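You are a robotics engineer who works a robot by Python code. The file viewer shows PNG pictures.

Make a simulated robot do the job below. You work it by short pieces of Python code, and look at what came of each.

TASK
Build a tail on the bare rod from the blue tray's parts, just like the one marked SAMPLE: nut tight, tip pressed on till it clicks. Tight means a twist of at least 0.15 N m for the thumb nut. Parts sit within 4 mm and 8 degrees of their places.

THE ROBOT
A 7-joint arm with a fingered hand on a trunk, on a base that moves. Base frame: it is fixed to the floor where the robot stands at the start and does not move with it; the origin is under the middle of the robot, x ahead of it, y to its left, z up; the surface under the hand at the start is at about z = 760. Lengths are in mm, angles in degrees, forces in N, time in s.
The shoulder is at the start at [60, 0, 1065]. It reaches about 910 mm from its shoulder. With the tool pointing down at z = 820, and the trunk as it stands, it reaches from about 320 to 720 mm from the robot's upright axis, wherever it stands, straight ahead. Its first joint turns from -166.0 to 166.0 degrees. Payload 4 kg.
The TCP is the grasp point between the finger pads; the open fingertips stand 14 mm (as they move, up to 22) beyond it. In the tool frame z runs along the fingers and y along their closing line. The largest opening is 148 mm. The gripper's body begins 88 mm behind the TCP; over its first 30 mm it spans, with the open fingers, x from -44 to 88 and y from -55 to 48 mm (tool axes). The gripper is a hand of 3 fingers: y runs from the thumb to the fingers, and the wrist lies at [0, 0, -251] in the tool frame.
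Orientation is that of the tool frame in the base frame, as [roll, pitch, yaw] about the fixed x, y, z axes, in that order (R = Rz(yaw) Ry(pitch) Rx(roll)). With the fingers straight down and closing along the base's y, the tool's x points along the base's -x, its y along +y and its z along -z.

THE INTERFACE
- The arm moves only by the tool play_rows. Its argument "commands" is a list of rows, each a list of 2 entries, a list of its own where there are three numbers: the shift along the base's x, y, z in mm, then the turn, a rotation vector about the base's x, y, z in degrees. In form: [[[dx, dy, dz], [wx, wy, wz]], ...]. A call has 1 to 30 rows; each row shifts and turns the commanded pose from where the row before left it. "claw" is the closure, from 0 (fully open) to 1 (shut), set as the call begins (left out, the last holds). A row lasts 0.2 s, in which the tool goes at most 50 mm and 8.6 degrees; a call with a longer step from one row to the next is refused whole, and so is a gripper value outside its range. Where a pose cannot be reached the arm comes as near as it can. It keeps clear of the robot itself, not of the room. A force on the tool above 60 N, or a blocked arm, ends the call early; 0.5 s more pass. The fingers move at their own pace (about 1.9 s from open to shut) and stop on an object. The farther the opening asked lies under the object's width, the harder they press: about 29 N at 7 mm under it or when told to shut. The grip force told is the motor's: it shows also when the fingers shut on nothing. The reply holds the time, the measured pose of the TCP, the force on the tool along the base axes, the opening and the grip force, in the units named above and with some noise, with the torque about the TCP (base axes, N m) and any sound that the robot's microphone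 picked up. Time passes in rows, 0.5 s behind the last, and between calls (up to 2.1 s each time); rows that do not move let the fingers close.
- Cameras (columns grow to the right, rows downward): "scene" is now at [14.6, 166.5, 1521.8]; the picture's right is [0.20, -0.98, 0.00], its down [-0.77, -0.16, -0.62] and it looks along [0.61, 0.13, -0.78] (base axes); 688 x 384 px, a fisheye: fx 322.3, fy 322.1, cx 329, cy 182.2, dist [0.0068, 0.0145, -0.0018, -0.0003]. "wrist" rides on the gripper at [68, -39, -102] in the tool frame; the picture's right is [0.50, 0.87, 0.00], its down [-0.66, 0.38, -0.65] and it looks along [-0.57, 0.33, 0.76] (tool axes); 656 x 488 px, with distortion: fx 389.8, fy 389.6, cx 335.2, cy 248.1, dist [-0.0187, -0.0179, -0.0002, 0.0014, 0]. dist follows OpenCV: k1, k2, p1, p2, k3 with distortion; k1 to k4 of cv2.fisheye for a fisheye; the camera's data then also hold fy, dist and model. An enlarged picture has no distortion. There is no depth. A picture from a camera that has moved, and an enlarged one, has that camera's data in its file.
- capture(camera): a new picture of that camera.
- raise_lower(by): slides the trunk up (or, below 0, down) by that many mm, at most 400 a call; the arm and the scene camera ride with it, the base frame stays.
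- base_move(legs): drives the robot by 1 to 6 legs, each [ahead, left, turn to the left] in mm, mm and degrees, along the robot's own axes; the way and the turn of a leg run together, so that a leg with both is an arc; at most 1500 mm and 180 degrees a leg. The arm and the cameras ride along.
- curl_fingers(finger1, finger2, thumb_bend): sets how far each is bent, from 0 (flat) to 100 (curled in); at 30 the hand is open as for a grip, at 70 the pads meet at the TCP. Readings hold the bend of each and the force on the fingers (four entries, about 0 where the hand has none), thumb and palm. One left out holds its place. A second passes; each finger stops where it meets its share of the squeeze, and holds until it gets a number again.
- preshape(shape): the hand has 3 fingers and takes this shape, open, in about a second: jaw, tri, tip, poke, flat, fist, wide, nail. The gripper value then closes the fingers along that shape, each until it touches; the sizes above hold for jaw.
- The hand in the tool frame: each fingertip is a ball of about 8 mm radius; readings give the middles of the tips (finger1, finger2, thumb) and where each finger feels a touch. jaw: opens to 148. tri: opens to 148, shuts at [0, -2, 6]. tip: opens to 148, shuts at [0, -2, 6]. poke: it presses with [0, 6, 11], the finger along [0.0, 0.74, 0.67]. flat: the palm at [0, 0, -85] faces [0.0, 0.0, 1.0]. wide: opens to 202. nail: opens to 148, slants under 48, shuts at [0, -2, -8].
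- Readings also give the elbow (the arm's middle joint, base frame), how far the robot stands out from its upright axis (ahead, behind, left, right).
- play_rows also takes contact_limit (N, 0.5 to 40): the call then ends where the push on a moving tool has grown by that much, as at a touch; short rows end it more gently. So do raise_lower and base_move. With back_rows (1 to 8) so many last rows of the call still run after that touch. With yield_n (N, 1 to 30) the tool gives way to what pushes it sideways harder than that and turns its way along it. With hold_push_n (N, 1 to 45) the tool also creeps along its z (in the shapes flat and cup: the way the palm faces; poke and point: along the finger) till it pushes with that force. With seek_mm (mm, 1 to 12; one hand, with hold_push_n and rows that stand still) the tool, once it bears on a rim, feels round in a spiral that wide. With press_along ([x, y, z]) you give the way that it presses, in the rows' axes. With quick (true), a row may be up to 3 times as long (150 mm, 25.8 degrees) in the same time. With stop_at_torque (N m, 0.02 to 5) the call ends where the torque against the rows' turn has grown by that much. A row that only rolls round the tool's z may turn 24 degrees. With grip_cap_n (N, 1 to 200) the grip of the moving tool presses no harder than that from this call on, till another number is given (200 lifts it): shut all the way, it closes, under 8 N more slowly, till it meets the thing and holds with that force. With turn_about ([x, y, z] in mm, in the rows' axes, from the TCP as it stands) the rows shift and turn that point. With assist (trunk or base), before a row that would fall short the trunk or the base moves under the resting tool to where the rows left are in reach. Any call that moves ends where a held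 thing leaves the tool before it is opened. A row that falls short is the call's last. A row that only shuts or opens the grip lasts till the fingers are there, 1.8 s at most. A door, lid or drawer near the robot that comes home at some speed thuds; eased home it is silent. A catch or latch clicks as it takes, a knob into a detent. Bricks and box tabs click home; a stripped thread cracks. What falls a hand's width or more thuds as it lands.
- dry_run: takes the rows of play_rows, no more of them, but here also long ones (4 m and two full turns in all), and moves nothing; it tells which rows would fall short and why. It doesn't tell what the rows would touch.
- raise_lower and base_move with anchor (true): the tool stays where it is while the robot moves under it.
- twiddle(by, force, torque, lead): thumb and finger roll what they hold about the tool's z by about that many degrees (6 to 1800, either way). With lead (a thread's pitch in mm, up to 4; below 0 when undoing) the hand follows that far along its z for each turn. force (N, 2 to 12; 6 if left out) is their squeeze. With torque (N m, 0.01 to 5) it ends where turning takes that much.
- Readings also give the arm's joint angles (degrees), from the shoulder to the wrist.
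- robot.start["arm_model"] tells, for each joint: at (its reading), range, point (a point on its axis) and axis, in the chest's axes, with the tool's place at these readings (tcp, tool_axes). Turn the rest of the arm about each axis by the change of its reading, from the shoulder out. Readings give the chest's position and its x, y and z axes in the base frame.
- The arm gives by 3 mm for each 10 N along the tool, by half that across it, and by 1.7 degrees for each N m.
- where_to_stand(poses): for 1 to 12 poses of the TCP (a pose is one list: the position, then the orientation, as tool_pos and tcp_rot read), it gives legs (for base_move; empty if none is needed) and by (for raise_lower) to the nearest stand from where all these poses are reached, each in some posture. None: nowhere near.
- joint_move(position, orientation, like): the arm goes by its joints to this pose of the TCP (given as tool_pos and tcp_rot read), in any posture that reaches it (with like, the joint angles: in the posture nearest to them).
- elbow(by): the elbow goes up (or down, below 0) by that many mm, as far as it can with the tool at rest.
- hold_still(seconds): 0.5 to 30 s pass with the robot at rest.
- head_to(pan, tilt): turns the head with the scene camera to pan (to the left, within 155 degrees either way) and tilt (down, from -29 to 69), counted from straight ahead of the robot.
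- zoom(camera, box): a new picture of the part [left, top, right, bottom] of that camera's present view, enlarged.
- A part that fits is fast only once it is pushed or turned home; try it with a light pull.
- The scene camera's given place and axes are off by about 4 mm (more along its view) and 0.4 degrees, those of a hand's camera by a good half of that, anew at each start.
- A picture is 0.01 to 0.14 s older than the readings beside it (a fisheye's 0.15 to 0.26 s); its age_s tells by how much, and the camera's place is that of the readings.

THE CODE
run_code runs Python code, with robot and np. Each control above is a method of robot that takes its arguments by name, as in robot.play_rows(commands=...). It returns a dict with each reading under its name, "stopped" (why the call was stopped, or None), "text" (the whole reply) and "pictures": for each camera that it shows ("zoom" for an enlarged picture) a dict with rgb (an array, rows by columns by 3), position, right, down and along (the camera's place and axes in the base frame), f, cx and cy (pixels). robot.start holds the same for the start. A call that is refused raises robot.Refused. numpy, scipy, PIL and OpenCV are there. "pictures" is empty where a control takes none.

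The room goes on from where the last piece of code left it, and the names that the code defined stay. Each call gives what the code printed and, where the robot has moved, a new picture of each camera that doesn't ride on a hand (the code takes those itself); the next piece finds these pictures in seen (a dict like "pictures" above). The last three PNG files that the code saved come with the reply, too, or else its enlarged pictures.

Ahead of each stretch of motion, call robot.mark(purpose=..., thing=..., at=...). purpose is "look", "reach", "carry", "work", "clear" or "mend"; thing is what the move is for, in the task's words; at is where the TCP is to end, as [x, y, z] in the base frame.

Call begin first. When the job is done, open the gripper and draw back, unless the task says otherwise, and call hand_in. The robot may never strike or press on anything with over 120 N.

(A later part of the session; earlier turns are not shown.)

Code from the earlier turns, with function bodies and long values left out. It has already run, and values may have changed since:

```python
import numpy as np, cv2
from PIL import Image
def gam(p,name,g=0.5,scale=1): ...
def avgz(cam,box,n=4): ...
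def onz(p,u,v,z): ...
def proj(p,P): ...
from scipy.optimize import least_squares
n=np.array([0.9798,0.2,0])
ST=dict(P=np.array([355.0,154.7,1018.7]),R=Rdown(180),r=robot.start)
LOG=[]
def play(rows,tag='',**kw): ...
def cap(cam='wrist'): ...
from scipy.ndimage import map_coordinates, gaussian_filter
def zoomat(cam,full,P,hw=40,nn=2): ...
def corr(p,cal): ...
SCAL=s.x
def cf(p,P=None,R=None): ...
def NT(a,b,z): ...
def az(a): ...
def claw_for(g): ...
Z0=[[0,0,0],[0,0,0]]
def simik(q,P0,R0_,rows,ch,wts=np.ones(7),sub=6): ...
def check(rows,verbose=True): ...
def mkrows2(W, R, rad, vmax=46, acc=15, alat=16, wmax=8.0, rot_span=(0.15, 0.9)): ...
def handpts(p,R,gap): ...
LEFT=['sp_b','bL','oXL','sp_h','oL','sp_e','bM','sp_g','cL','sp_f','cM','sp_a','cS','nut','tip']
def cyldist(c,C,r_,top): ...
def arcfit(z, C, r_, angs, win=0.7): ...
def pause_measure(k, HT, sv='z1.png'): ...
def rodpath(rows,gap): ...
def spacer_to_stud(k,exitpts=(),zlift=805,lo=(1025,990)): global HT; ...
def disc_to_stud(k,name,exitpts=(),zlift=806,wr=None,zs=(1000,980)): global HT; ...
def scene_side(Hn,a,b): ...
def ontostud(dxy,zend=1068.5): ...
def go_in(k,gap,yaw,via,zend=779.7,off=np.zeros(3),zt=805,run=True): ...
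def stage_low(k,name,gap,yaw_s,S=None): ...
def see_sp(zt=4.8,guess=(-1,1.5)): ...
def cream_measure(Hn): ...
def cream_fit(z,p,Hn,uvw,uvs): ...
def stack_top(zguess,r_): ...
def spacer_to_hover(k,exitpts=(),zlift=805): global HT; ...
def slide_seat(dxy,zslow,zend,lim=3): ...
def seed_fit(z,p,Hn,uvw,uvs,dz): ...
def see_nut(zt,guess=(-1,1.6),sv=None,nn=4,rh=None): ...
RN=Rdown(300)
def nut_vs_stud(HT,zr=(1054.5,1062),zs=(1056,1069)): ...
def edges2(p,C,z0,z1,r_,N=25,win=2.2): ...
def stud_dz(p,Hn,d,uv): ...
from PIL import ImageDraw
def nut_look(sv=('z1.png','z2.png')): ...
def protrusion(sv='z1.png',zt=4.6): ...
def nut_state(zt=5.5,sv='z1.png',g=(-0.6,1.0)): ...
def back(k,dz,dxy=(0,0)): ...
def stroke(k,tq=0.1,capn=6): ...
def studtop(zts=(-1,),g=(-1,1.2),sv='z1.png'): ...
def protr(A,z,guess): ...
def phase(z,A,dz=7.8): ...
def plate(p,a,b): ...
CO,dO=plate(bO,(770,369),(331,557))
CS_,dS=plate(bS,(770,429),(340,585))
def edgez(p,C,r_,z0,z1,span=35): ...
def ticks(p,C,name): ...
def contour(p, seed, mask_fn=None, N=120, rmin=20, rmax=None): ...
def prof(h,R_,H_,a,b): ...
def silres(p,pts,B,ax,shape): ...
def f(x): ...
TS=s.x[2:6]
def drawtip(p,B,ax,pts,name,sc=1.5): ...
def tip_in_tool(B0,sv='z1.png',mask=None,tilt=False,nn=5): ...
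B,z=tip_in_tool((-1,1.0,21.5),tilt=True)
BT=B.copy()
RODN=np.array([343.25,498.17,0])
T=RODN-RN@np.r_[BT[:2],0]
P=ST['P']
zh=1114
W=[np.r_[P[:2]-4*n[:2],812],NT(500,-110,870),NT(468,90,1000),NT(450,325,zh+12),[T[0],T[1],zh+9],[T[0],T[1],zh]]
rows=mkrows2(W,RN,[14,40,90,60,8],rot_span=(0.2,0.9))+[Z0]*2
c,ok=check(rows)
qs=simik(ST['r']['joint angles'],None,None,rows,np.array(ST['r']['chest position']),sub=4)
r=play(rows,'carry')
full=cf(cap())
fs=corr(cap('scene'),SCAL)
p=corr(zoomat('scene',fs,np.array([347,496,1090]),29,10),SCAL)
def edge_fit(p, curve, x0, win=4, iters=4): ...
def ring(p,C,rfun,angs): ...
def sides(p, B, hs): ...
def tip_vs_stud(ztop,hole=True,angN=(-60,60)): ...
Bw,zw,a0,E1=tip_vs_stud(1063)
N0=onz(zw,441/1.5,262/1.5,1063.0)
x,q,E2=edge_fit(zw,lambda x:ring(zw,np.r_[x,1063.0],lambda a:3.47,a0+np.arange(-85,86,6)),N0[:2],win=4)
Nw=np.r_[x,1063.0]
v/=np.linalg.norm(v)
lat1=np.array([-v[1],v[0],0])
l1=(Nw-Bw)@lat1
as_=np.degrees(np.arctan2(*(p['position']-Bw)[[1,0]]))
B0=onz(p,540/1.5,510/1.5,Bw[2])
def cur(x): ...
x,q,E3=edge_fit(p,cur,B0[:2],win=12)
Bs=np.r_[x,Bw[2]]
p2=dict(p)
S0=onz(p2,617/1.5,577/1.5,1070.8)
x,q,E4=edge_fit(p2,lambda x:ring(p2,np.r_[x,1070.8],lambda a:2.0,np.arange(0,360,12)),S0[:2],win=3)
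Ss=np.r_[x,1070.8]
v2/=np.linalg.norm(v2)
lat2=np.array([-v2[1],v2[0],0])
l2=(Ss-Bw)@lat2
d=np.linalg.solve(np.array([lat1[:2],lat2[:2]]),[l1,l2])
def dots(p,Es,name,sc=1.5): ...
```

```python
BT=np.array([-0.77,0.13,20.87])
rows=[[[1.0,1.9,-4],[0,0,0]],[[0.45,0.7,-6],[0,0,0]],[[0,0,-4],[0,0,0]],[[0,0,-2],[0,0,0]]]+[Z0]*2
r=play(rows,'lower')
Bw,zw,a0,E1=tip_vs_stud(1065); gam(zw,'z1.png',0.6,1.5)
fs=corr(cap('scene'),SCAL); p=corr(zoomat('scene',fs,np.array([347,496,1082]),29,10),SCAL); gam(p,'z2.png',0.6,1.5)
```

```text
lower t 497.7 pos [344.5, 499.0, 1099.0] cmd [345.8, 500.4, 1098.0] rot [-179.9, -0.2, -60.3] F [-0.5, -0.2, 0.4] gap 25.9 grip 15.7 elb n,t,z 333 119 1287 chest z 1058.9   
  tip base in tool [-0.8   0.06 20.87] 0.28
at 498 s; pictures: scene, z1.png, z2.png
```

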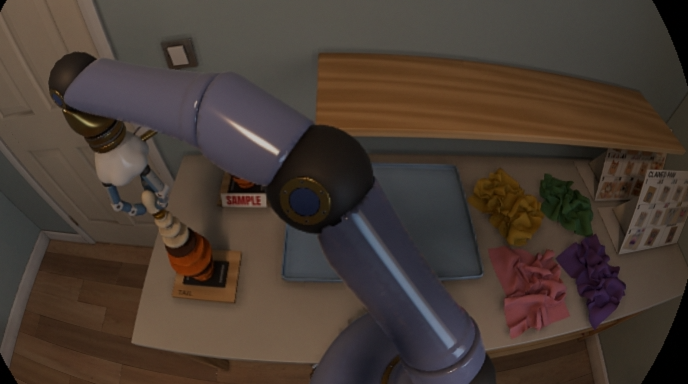

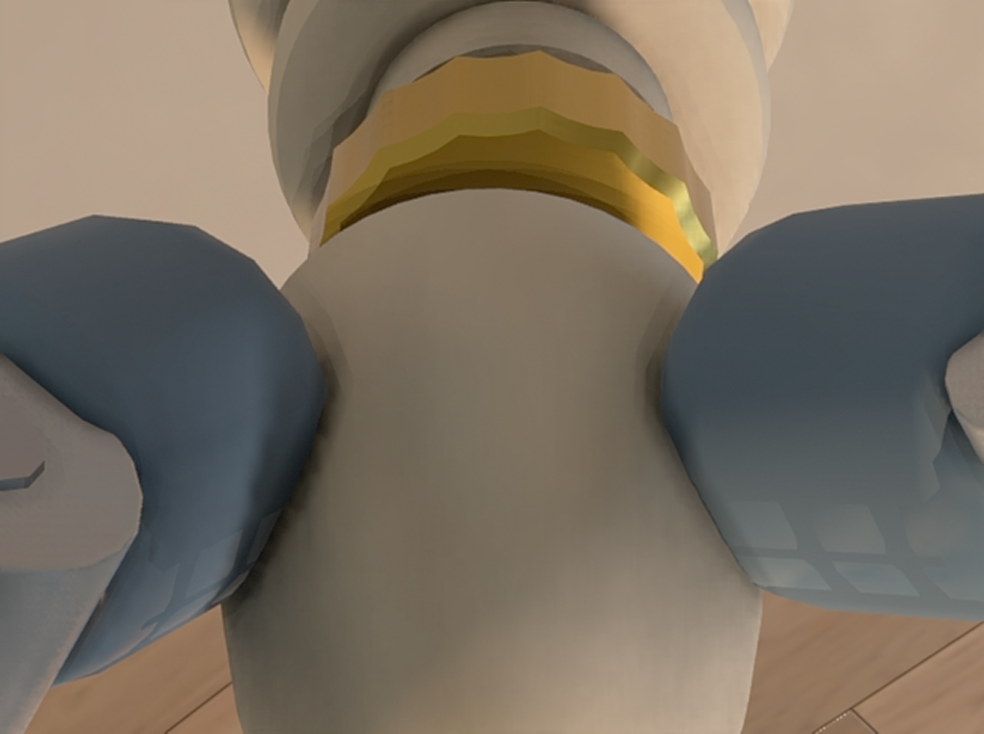

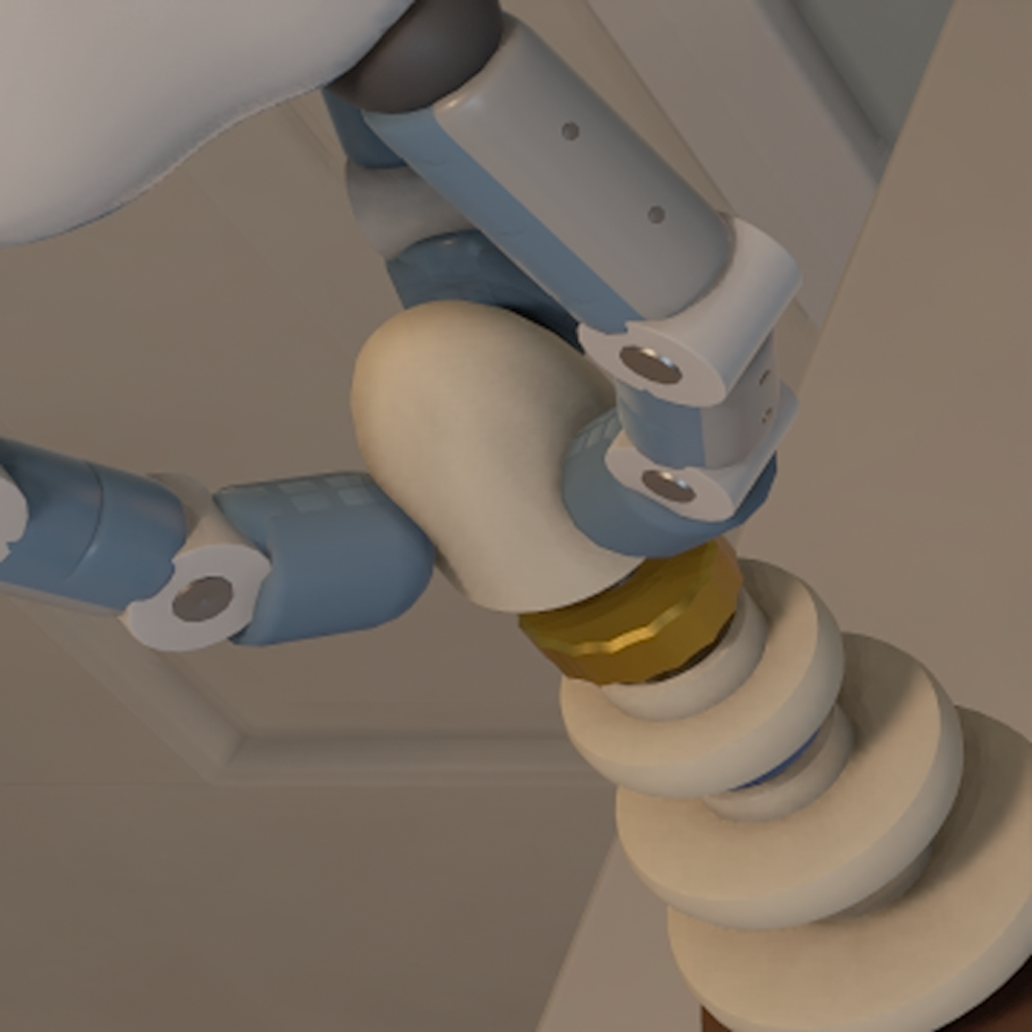

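```python
def nut_r(a,r0,ph,dep=0.42): return r0-dep*abs(np.sin(np.radians(a-ph)*8))
def tip_vs_nut(Bw,zw,a0,p,zn=1065.0):
    pts=np.array([onz(zw,(u+.5)/1.5-.5,(v+.5)/1.5-.5,zn) for u,v in CORN])
    k=np.arange(len(pts))
    def g(x,sg): return np.concatenate([(pts[i]-np.r_[x[:2],zn]-x[2]*az(x[3]+sg*22.5*i))[:2] for i in k])
    s=min([least_squares(g,[Bw[0],Bw[1],12.5,a0-sg*40],args=(sg,)) for sg in (1,-1)],key=lambda s:s.cost); print('  corners fit',s.x.round(2),'phase',round(s.x[3]%22.5,1),np.abs(s.fun).max().round(2))
    x,q,E2=edge_fit(zw,lambda x:ring(zw,np.r_[x[:2],zn],lambda a:nut_r(a,x[2],x[3]),a0+np.arange(-62,63,1.5)),s.x,win=2.5); print('  edge fit',x.round(2),round(x[3]%22.5,1),round(q,2))
    v=(np.r_[x[:2],zn]-zw['position'])[:2]; v/=np.linalg.norm(v); lat1=np.array([-v[1],v[0],0]); l1=(np.r_[x[:2],zn]-Bw)@lat1; l1c=(np.r_[s.x[:2],zn]-Bw)@lat1
    print('  wrist lat',round(l1,2),round(l1c,2),lat1.round(2),'radial',round((x[:2]-Bw[:2])@v,2))
    as_=np.degrees(np.arctan2(*(p['position']-Bw)[[1,0]])); B0=onz(p,*BS0,Bw[2])
    def cur(x):
        B_=np.r_[x,Bw[2]]; a,b=ring(p,B_,lambda a:15.05,as_+np.arange(-80,12,4)); c,d=sides(p,B_,[(h,-1) for h in (2,4,6,20,23,26,29,32,35,37,39,41)]+[(h,1) for h in (24,27,30,33,35,37,39,41)]); return np.vstack([a,c]),np.vstack([b,d])
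    y,q,E3=edge_fit(p,cur,B0[:2],win=12); p2=dict(p); p2['position']=p['position']+(Bw-np.r_[y,Bw[2]]); ph=x[3]
    def cn(y):
        a,b=ring(p2,np.r_[y,zn-9.1],lambda a:nut_r(a,13.4,ph),as_+np.arange(-85,60,3)); return a,b
    y,q2,E4=edge_fit(p2,cn,Bw[:2],win=8); v2=(y-p2['position'][:2]); v2/=np.linalg.norm(v2); lat2=np.array([-v2[1],v2[0],0]); l2=(y-Bw[:2])@lat2[:2]
    d=np.linalg.solve(np.array([lat1[:2],lat2[:2]]),[l1,l2]); print('  scene lat',round(l2,2),'radial',round((y-Bw[:2])@v2,2),round(q,2),round(q2,2),'=> d',d.round(2))
    dots(zw,[E1,E2],'z1.png'); dots(p,[E3,E4],'z2.png'); return d
CORN=[(392,170),(461,135),(540,131),(619,152),(672,204)]; BS0=(556/1.5,527/1.5)
d=tip_vs_nut(Bw,zw,a0,p)
```

```text
corners fit [345.07 499.56  12.27   7.49] phase 7.5 0.21
  edge fit [345.29 499.55  12.15   7.92] 7.9 0.2
  wrist lat 1.35 1.45 [-0.5  -0.87  0.  ] radial -0.67
  scene lat -0.45 radial -0.93 0.44 0.28 => d [-0.32 -1.38]
at 498 s; pictures: z1.png, z2.png
```

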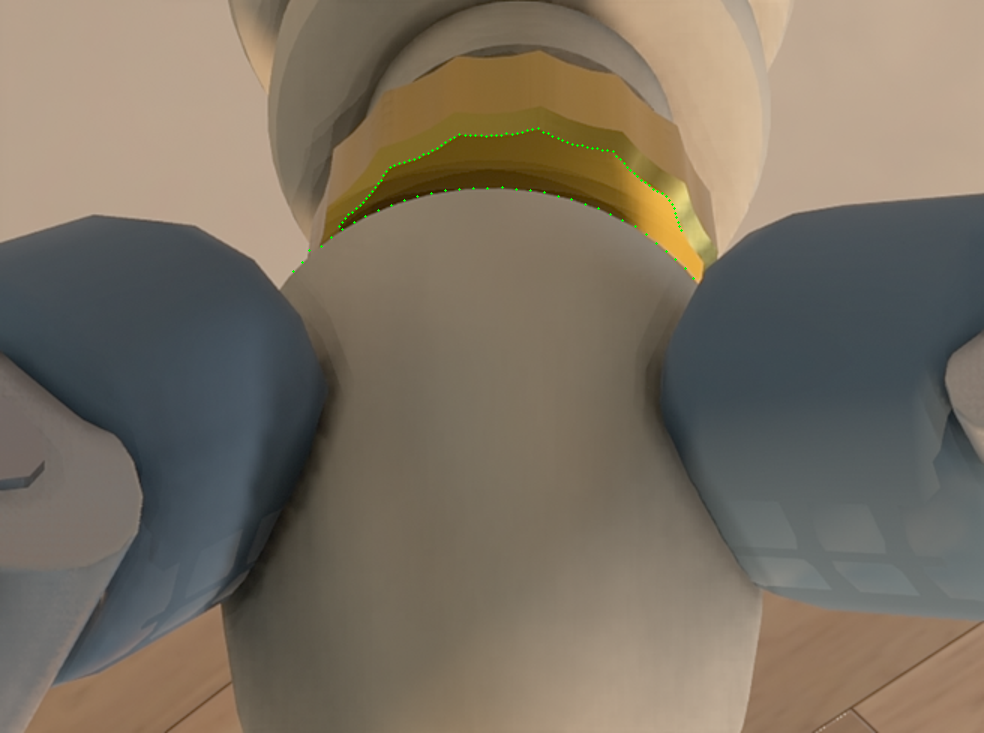

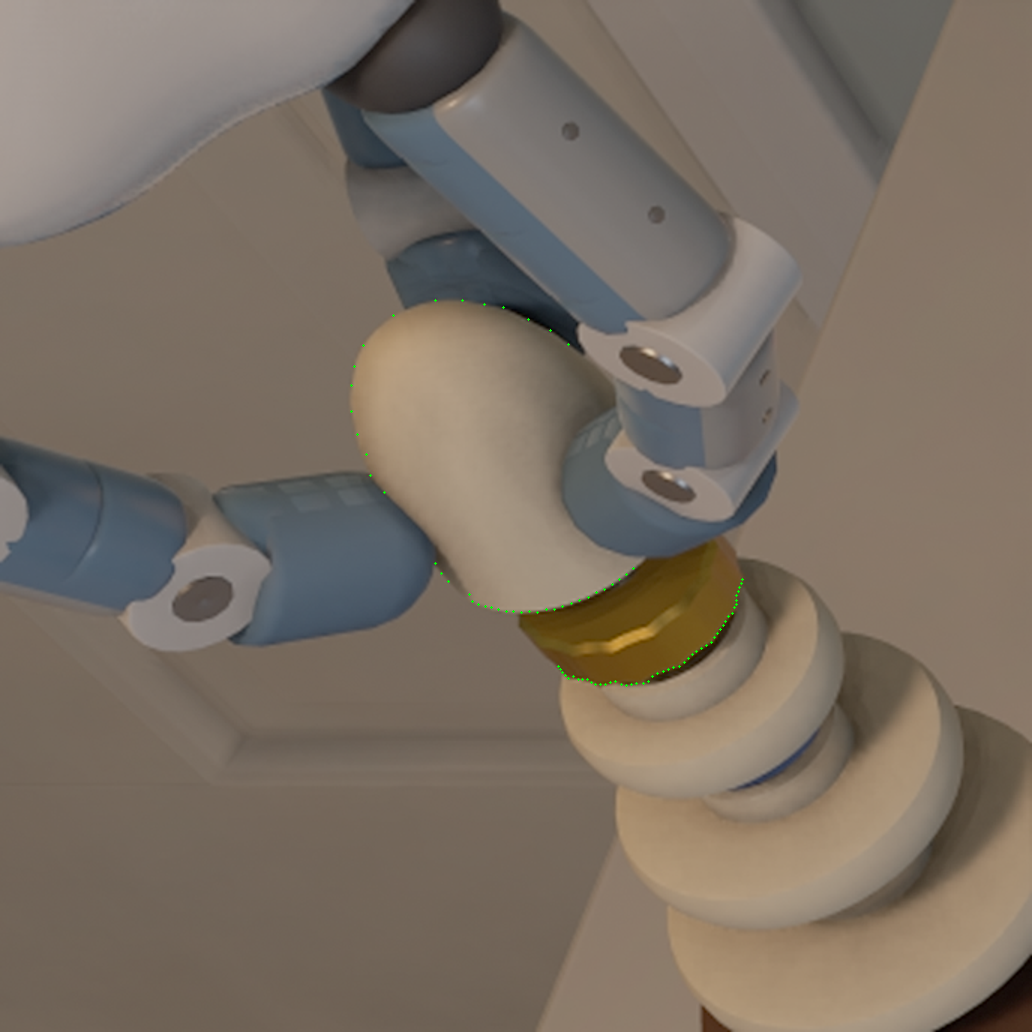

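```python
rows=[[[-0.25,-1.05,-1.0],[0,0,0]]]+[[[0,0,-1.2],[0,0,0]]]*10
P0=ST['P'].copy(); r=play(rows,'touch',contact_limit=3); print(r['finger forces'],r['wrist_torque'],r['text'][-200:])
if r['stopped']: ST['P'][:2]=P0[:2]+[-0.25,-1.05]
def tip_look():
    Bw=ST['P']+ST['R']@BT; full=cf(cap()); zw=cf(zoomat('wrist',full,Bw-[0,0,2],80,5)); gam(zw,'z1.png',0.6,1.3)
    fs=corr(cap('scene'),SCAL); p=corr(zoomat('scene',fs,np.array([347,496,1075]),29,10),SCAL); gam(p,'z2.png',0.6,1.5); return zw,p
zw,p=tip_look()
```

```text
touch t 499.8 pos [344.2, 497.6, 1091.6] cmd [344.2, 497.6, 1091.6] rot [-179.9, -0.2, -60.3] F [-1.0, -0.5, 1.0] gap 25.9 grip 16.0 elb n,t,z 329 118 1290 chest z 1058.9 STOP: stopped in row 8: the force on the tool changed by as much as was asked; the commanded pose now lies on the row's line, as far along as the tool got 
[13.5, 12.6, 0.0, 0.1, 14.8, 0.0] [0.01, 0.02, -0.02] ], [0.0, 0.0001, 1.0]]
head pan, tilt: [11.7, 51.7]
stopped in row 8: the force on the tool changed by as much as was asked; the commanded pose now lies on the row's line, as far along as the tool got
at 500 s; pictures: scene, z1.png, z2.png
```

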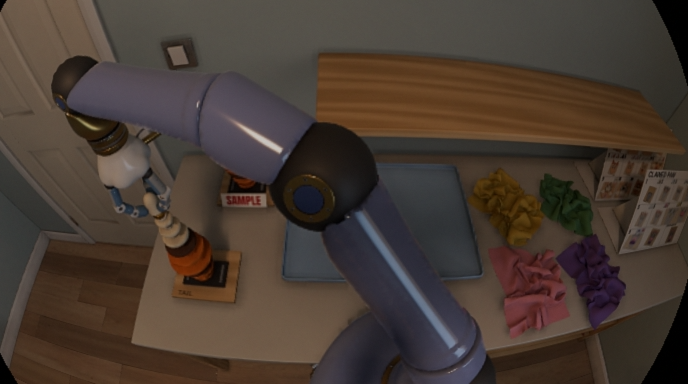

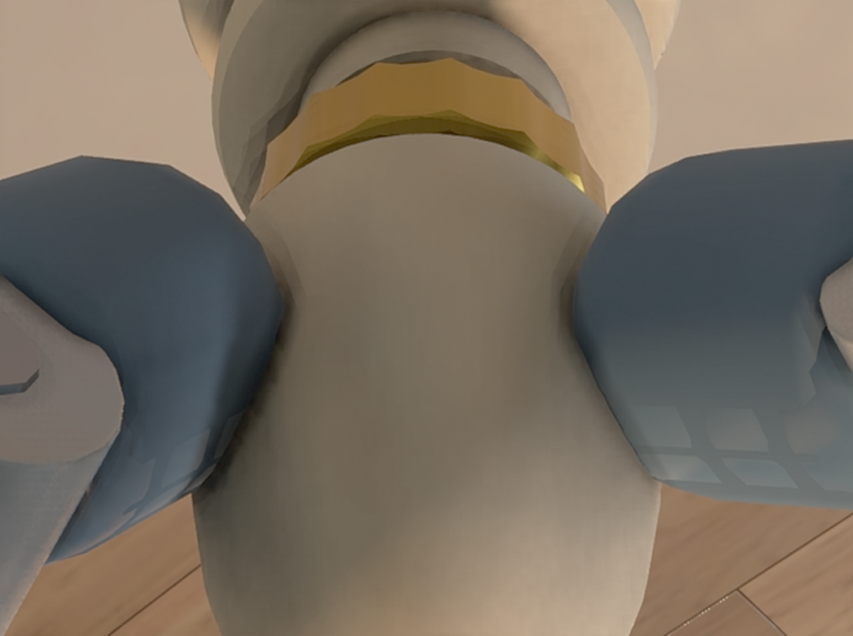

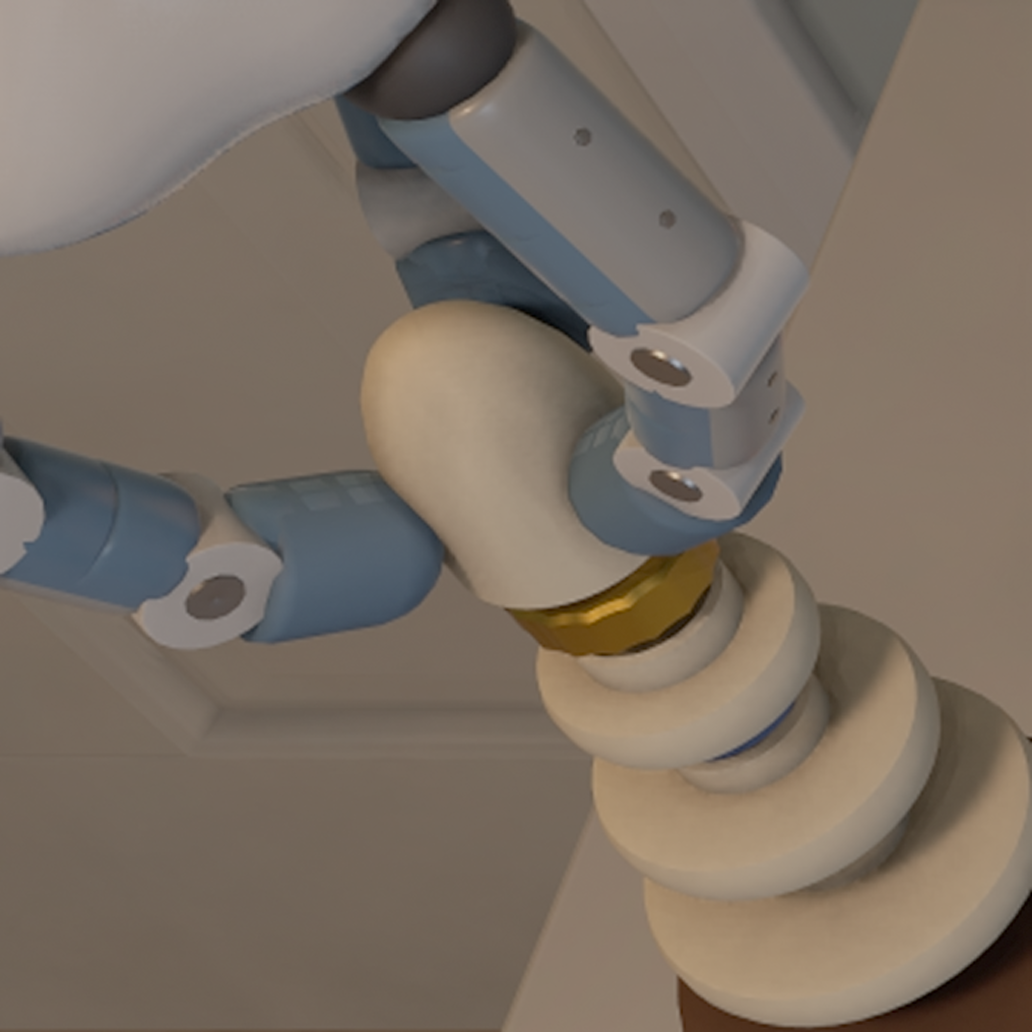

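```python
robot.mark(purpose='work',thing='tip',at=[345.5,499.3,1086])
rows=[Z0]+[[[0,0,-1.2],[0,0,0]]]*12
P0=ST['P'].copy(); r=play(rows,'press',claw=1.0,grip_cap_n=26,contact_limit=22); print(r['text'])
if r['stopped']: ST['P'][:2]=P0[:2]
zw,p=tip_look()
```

```text
press t 502.9 pos [344.8, 497.3, 1085.5] cmd [345.6, 499.3, 1077.2] rot [-179.5, 0.0, -60.3] F [0.9, 1.1, 17.3] gap 27.3 grip 25.6 elb n,t,z 330 113 1295 chest z 1059.8   SOUND ['snap']
t: 502.9
tool_pos: [344.8, 497.3, 1085.5]
tcp_rot: [-179.5, 0.0, -60.3]
ft_force: [0.9, 1.1, 17.3]
wrist_torque: [-0.02, -0.05, 0.0]
finger_gap: 27.3
gripper_force: 25.6
shape: tip
bend: [65.0, 65.0, 63.0]
finger forces: [25.8, 23.8, 0.0, 0.1, 29.0, 0.1]
fingertips: [[15.4, 8.5, 4.0], [-16.8, 9.6, 4.4], [0.6, -18.5, 4.2]]
touch: [[11.3, 5.5, 4.9], [-11.8, 6.1, 5.5], [1.3, -14.9, 4.8]]
joint angles: [-51.8, 41.8, 43.0, 54.8, -27.4, 91.6, -124.0]
elbow: [300.7, 176.2, 1295.0]
joints allow a turn about the tool's z of: [320.0, -50.0]
trunk travel left (down, up): [-494.0, 96.0]
robot x, y, heading: [110.4, -28.5, -0.2]
stands out: [329.0, 327.0, 576.0, 293.0]
chest position: [110.3, -30.3, 1059.8]
chest axes: [[1.0, 0.0, 0.0004], [0.0, 1.0, 0.0006], [-0.0004, -0.0006, 1.0]]
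head pan, tilt: [11.7, 51.7]
heard: snap
at 503 s; pictures: scene, z1.png, z2.png
```

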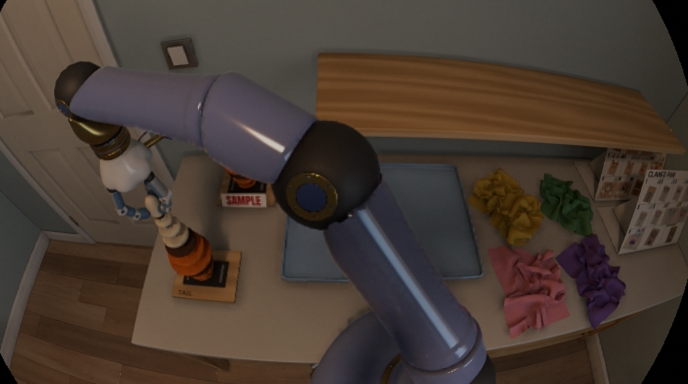

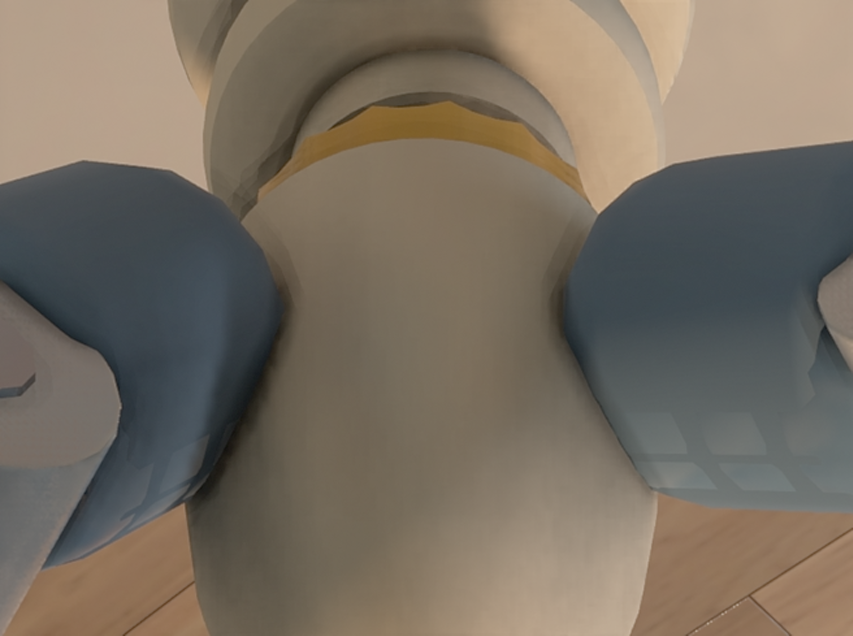

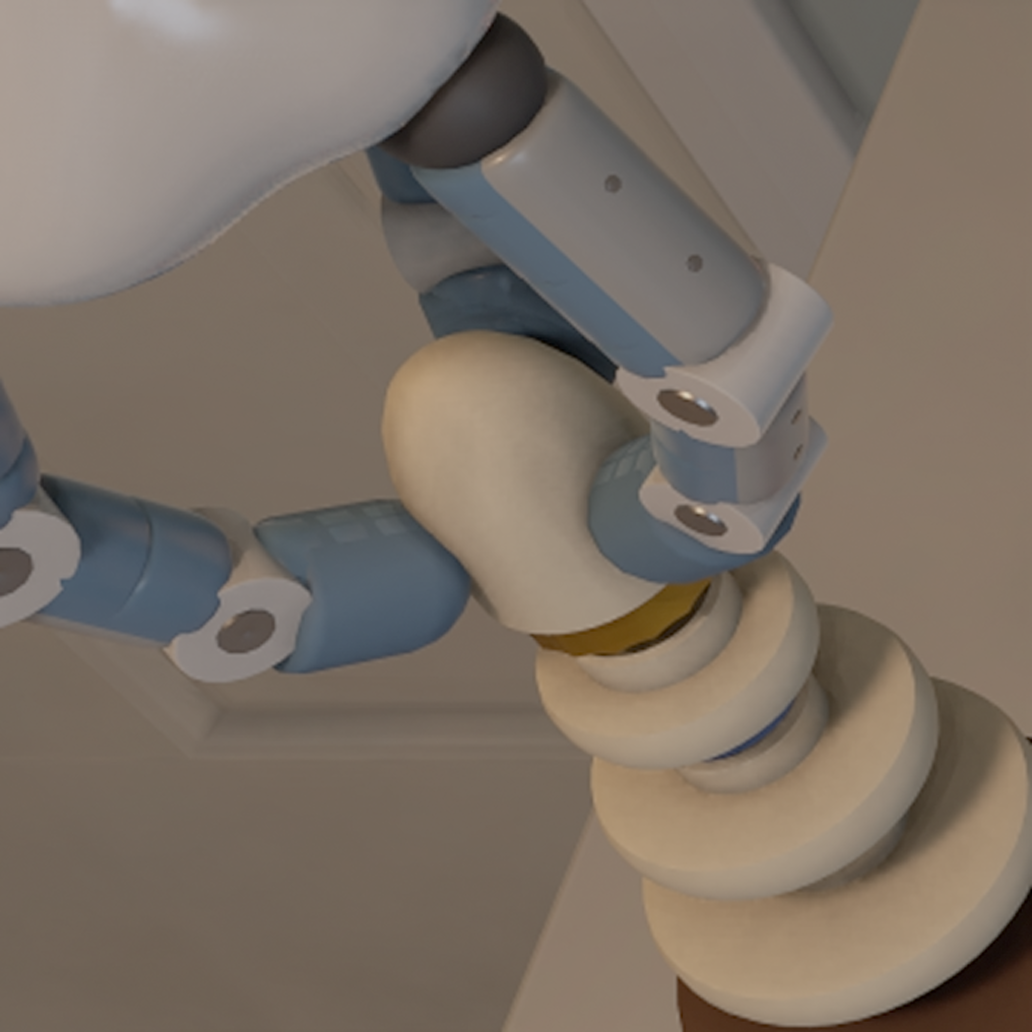

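```python
r=play([[[0,0,3.0],[0,0,0]],[[0,0,3.0],[0,0,0]],[[0,0,1.0],[0,0,0]]]+[Z0]*2,'unload'); F0=r['mean force'][2]; print(r['mean force'])
dz=float(np.clip((F0+4)/2.4,0.5,3.5)); print('pull',dz)
r=play([[[0,0,dz/2],[0,0,0]]]*2+[Z0]*3,'pull'); print(r['mean force'],r['finger forces'],r['text'][-120:])
zw,p=tip_look()
```

```text
unload t 504.0 pos [344.4, 497.9, 1085.2] cmd [345.6, 499.3, 1084.2] rot [-179.8, -0.1, -60.3] F [0.4, 0.3, 2.0] gap 26.8 grip 26.1 elb n,t,z 330 114 1291 chest z 1058.9   
[-0.4, 0.3, 2.87]
pull 2.8625000000000003
pull t 505.1 pos [344.4, 497.9, 1085.6] cmd [345.6, 499.3, 1087.1] rot [-179.9, -0.1, -60.2] F [-1.2, 2.4, -4.9] gap 27.0 grip 25.6 elb n,t,z 330 114 1291 chest z 1058.9   
[-1.04, 0.88, -4.26] [22.4, 22.3, 0.1, 0.0, 22.2, 0.0] 30.1, 1058.9]
chest axes: [[1.0, 0.0001, 0.0], [-0.0001, 1.0, -0.0006], [0.0, 0.0006, 1.0]]
head pan, tilt: [11.7, 51.7]
at 505 s; pictures: scene, z1.png, z2.png
```

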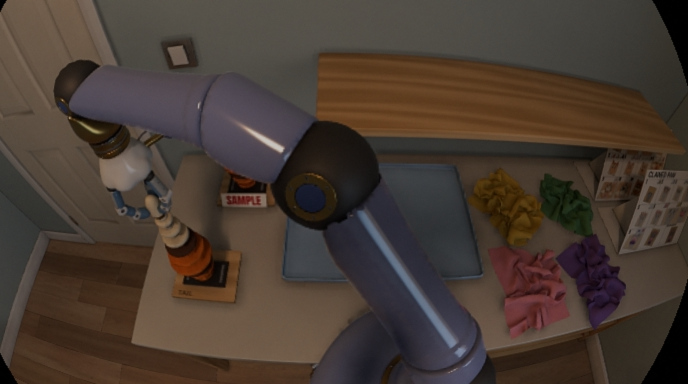

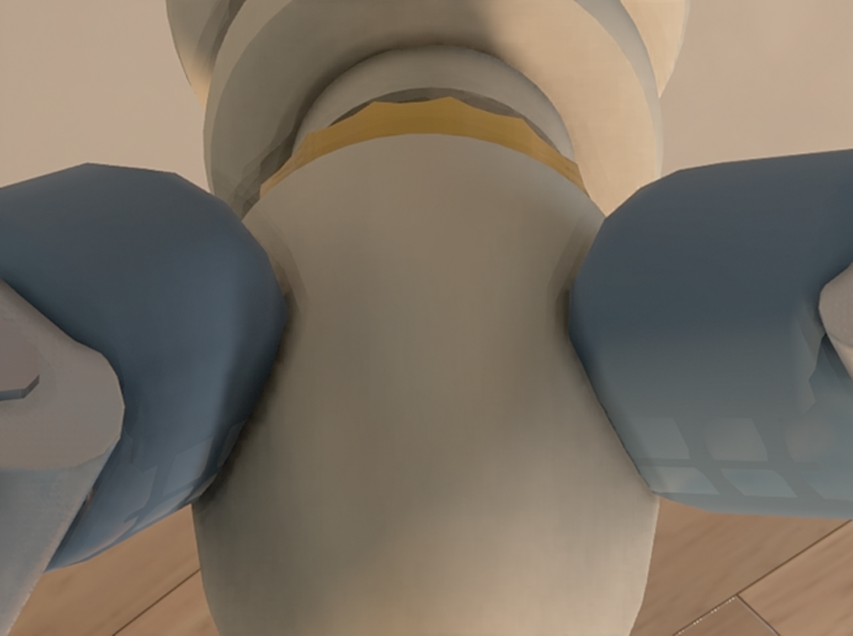

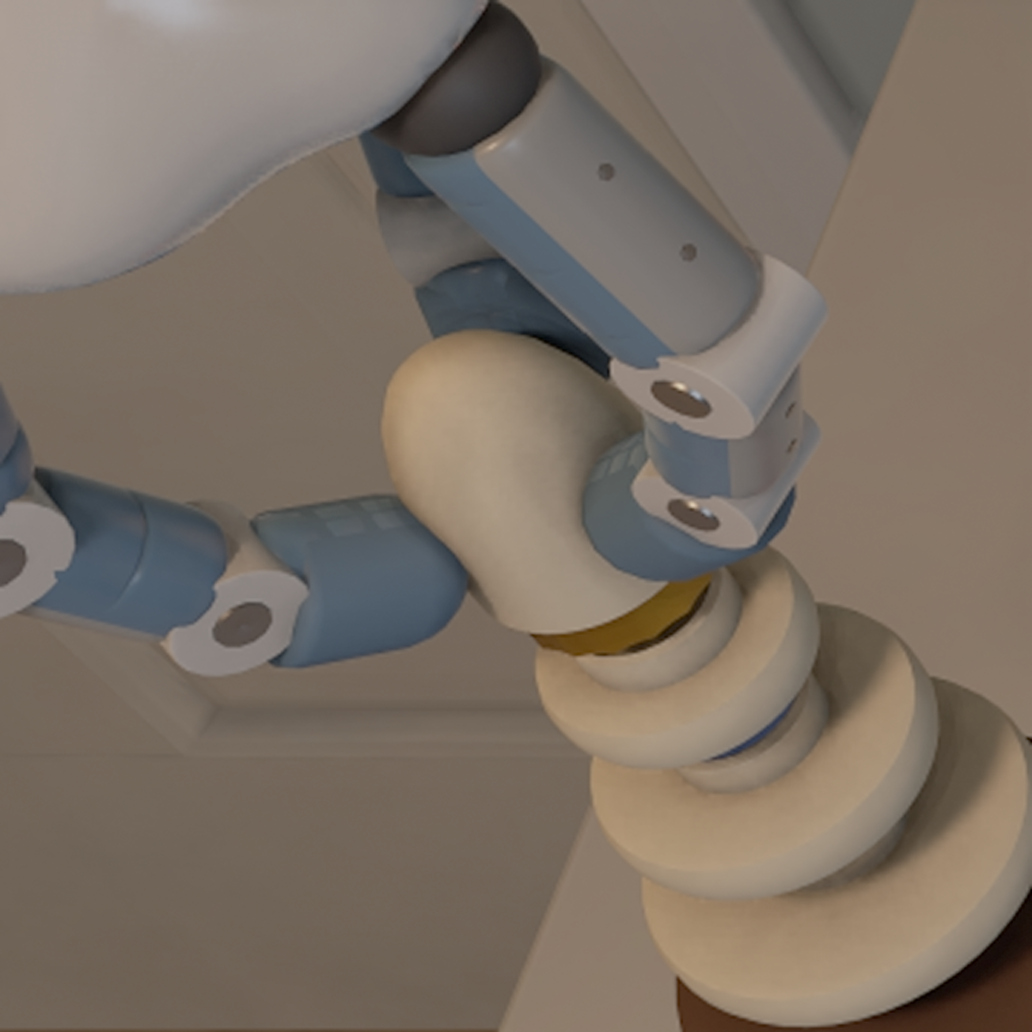

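```python
END=NT(440,40,1030)
robot.mark(purpose='clear',thing='tip',at=[float(x) for x in END.round()])
r=play([Z0],'release',claw=claw_for(56)); print(r['finger forces'],r['ft_force'])
P=ST['P']; W=[[P[0],P[1]-3,1128],NT(425,300,1122),END]
rows=mkrows2(W,None,[20,60])+[Z0]; c,ok=check(rows)
Q=P.copy(); m=[]
for i,(d_,w_) in enumerate(rows):
    for k_ in range(4):
        Q=Q+np.array(d_)/4
        for g_ in (56,min(140,56+78*0.2*(i+k_/4))):
            m.append(min(cyldist(c_,np.array([P[0]-0.5,P[1]+0.5,0]),15,1110)-rad for c_,rad in handpts(Q,ST['R'],g_)))
print('clearance to tip',round(min(m),1)); assert ok and c>20 and min(m)>5
r=play(rows,'away',claw=0.0); print(r['text'][-150:])
fs=corr(cap('scene'),SCAL)
pS=corr(zoomat('scene',fs,NT(725,350,1050),29,10),SCAL); pO=corr(zoomat('scene',fs,np.array([348,498,1055]),32,10),SCAL)
gam({'rgb':np.hstack([np.asarray(pO['rgb']),np.asarray(pS['rgb'])])},'z1.png',0.6,1.2)
ov=avgz('scene',[120,70,340,320],4); gam(ov,'z2.png',0.6,1.5)
```

```text
release t 507.6 pos [344.3, 497.9, 1085.5] cmd [345.6, 499.3, 1087.1] rot [-179.9, -0.1, -60.3] F [-0.1, 0.0, 0.6] gap 56.1 grip 0.0 elb n,t,z 330 114 1291 chest z 1059.0   
[0.0, 0.0, 0.0, 0.0, 0.0, 0.0] [-0.1, 0.0, 0.6]
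  rows 15 min shelf clearance 98.7 | every row is in reach
clearance to tip 6.2
away t 510.9 pos [423.7, 125.3, 1031.9] cmd [423.1, 127.2, 1030.0] rot [-179.9, 0.0, -60.3] F [0.7, 0.1, 0.3] gap 145.9 grip 0.0 elb n,t,z 168 -90 1398 chest z 1059.1   
7.0, 339.0, 293.0]
chest position: [110.4, -30.7, 1059.1]
chest axes: [[1.0, 0.0, 0.0], [0.0, 1.0, 0.0], [0.0, 0.0, 1.0]]
head pan, tilt: [11.7, 51.7]
at 511 s; pictures: scene, z1.png, z2.png
```

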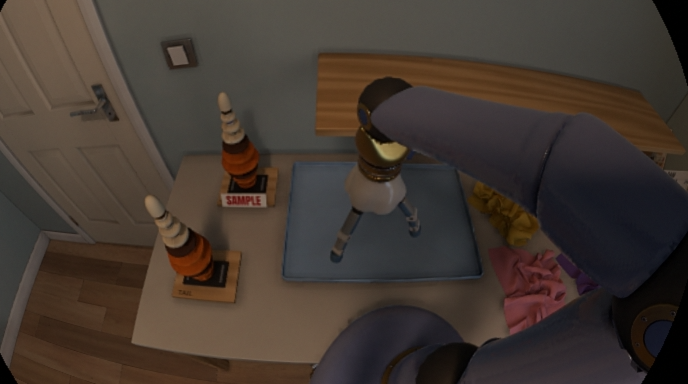

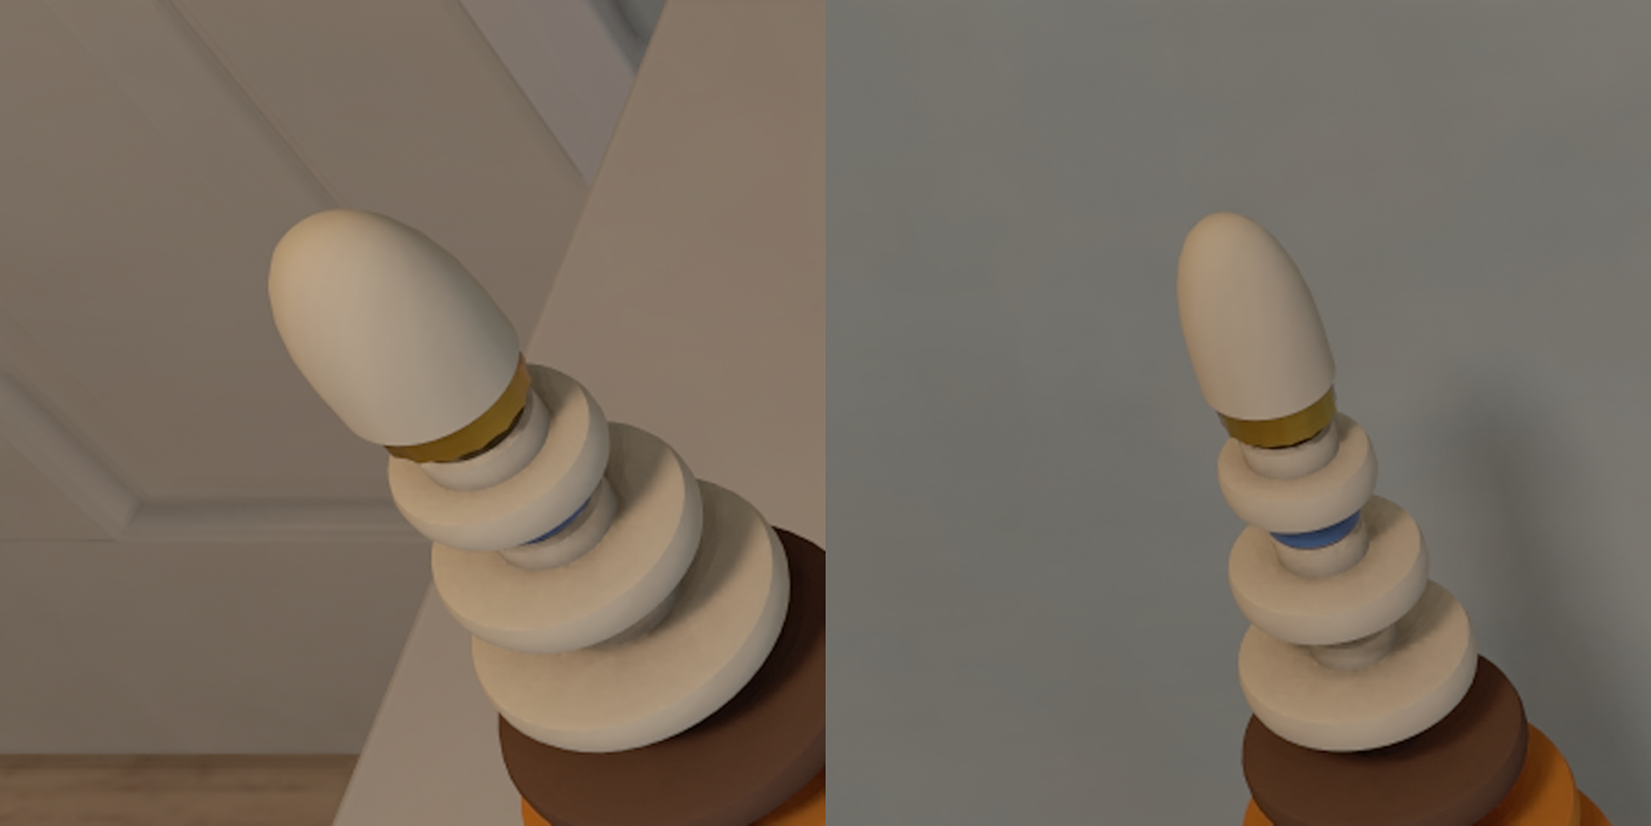

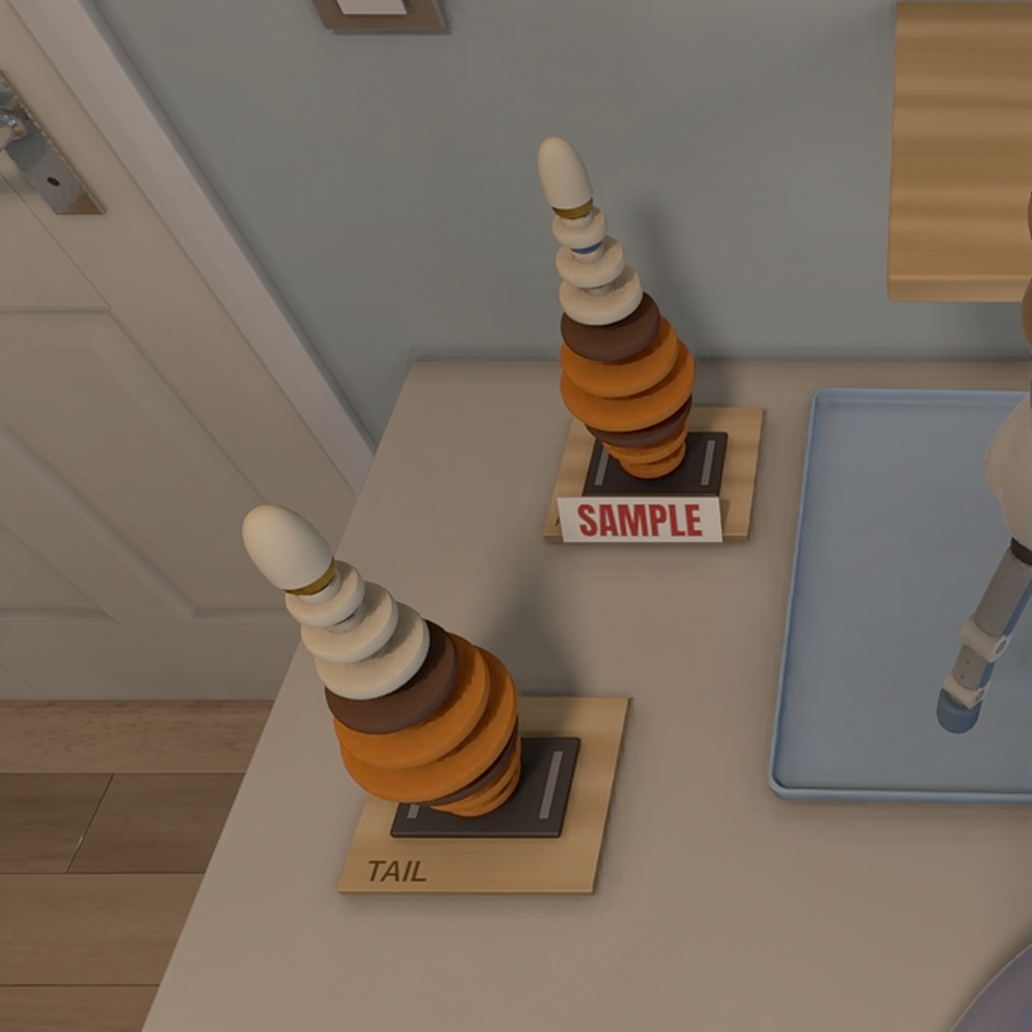

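```python
bO=corr(zoomat('scene',fs,np.array([346,495,775]),42,8),SCAL); bS=corr(zoomat('scene',fs,NT(725,350,775),38,8),SCAL)
mO=corr(zoomat('scene',fs,np.array([346,495,900]),36,8),SCAL); mS=corr(zoomat('scene',fs,NT(725,350,900),32,8),SCAL)
for nm,r_,zn,w,ps in (('oS',27,785,4,(bO,bS)),('oM',35,815,4,(bO,bS)),('bL',43,845,4,(bO,bS)),('oXL',51,875,4,(mO,mS)),('oL',43,905,4,(mO,mS)),('bM',35,936,4,(mO,mS)),('cL',28.5,967,4,(pO,pS)),('cM',22.5,997,4,(pO,pS)),('cS',16.5,1026.5,4,(pO,pS)),('tip base',15.05,1060,3.5,(pO,pS))):
    a=edgez(ps[0],CO,r_,zn-w,zn+w); b=edgez(ps[1],CS_,r_,zn-w,zn+w); print(nm,a,b,round(a-b,1))
s_=Image.new('RGB',(1200,700)); s_.paste(ticks(pO,CO,''),(0,0)); s_.paste(ticks(pS,CS_,''),(600,0)); s_.save('z1.png')
a0_=Image.open('pics/000_scene.png').convert('RGB'); a1_=Image.fromarray(np.asarray(cap('scene')['rgb']).astype(np.uint8)); s_=Image.new('RGB',(688,768)); s_.paste(a0_,(0,0)); s_.paste(a1_,(0,384)); s_.resize((1032,1152)).point(lambda x:int(255*(x/255)**0.7)).save('z2.png')
print([ (l[0],l[1]['t'],l[1]['heard']) for l in LOG if 'heard' in l[1]])
```

```text
oS 784.7 784.7 0.0
oM 814.4 815.2 -0.8
bL 845.4 845.5 -0.1
oXL 874.7 875.5 -0.8
oL 904.6 906.2 -1.6
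bM 935.5 936.7 -1.2
cL 965.8 967.4 -1.6
cM 995.7 997.5 -1.8
cS 1024.9 1027.5 -2.6
tip base 1059.3 1059.7 -0.4
[('release', 24.6, 'thud'), ('release', 48.8, 'thud'), ('release', 77.8, 'thud'), ('release', 97.4, 'thud'), ('release', 114.2, 'thud'), ('release', 135.6, 'thud'), ('release', 157.4, 'thud'), ('release', 176.2, 'thud'), ('release', 196.8, 'thud'), ('press', 502.9, 'snap')]
at 511 s; pictures: z1.png, z2.png
```

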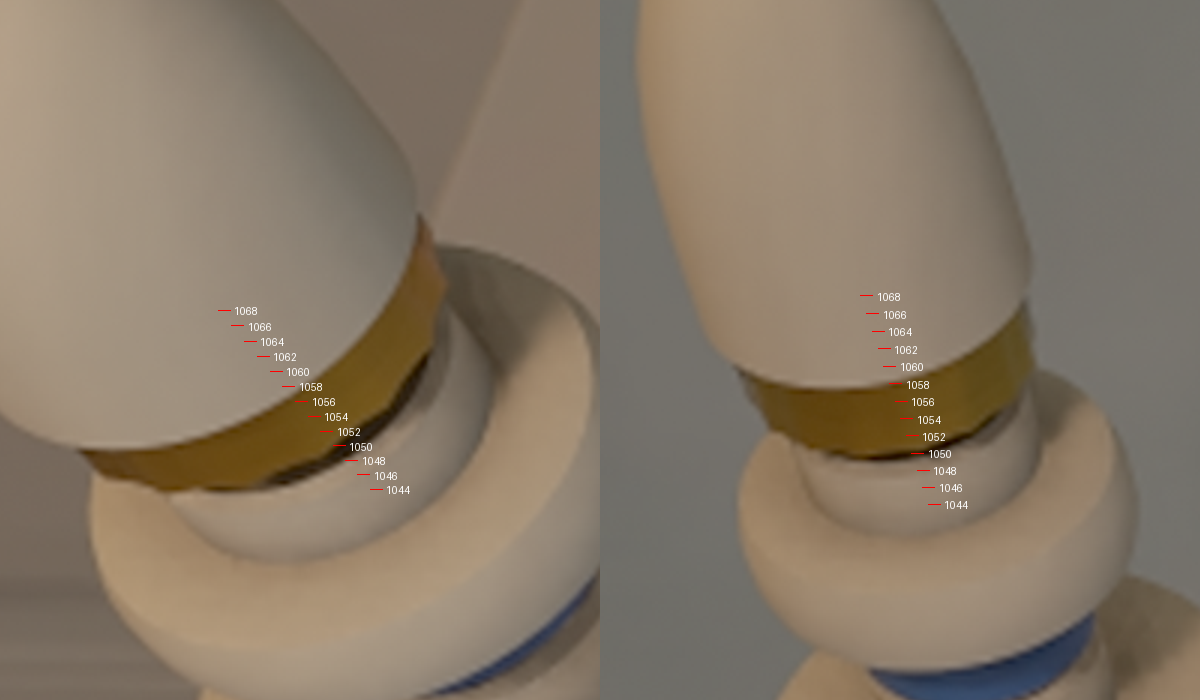

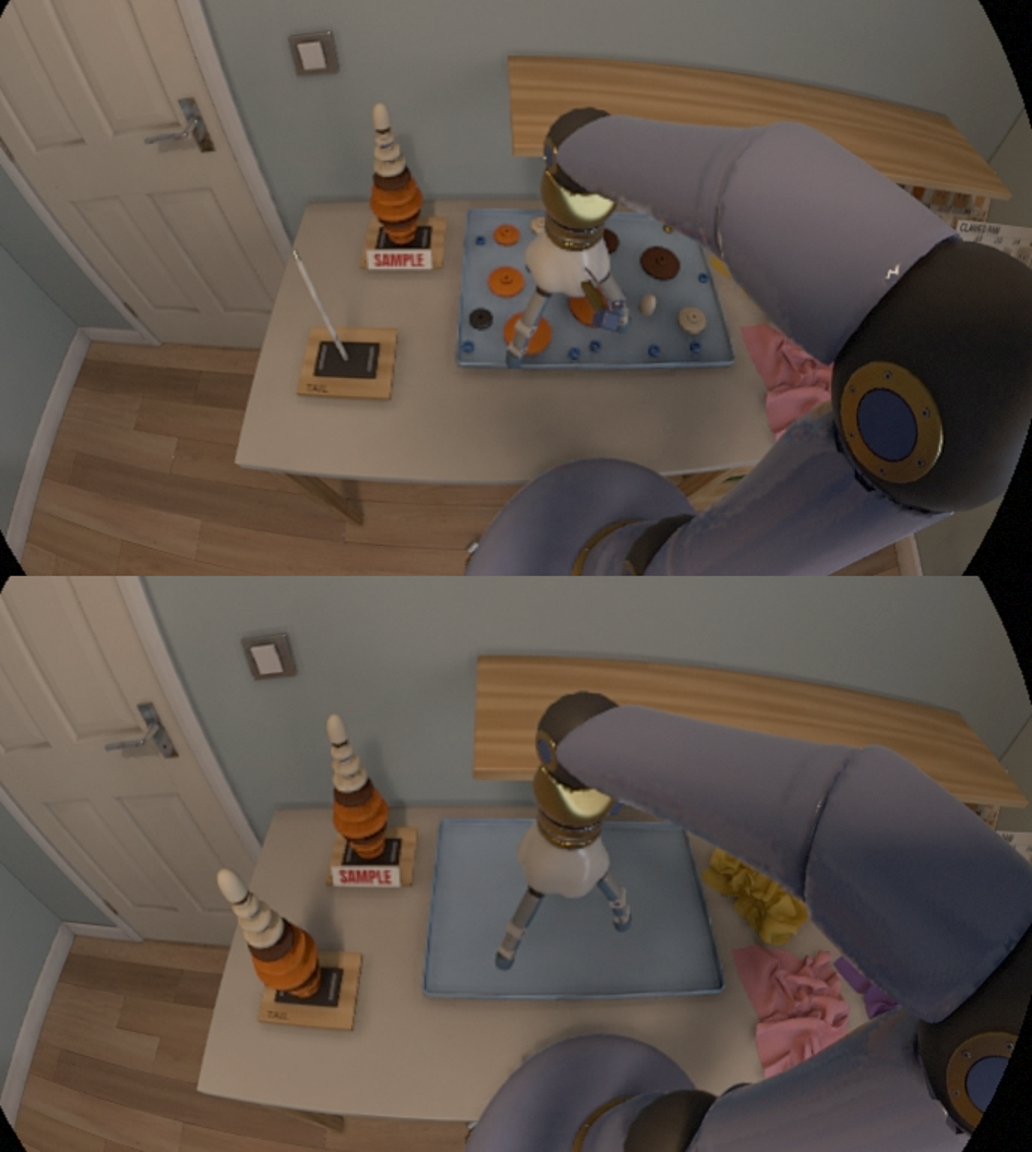

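Request:
hand_in()

```text
Handed in.
```

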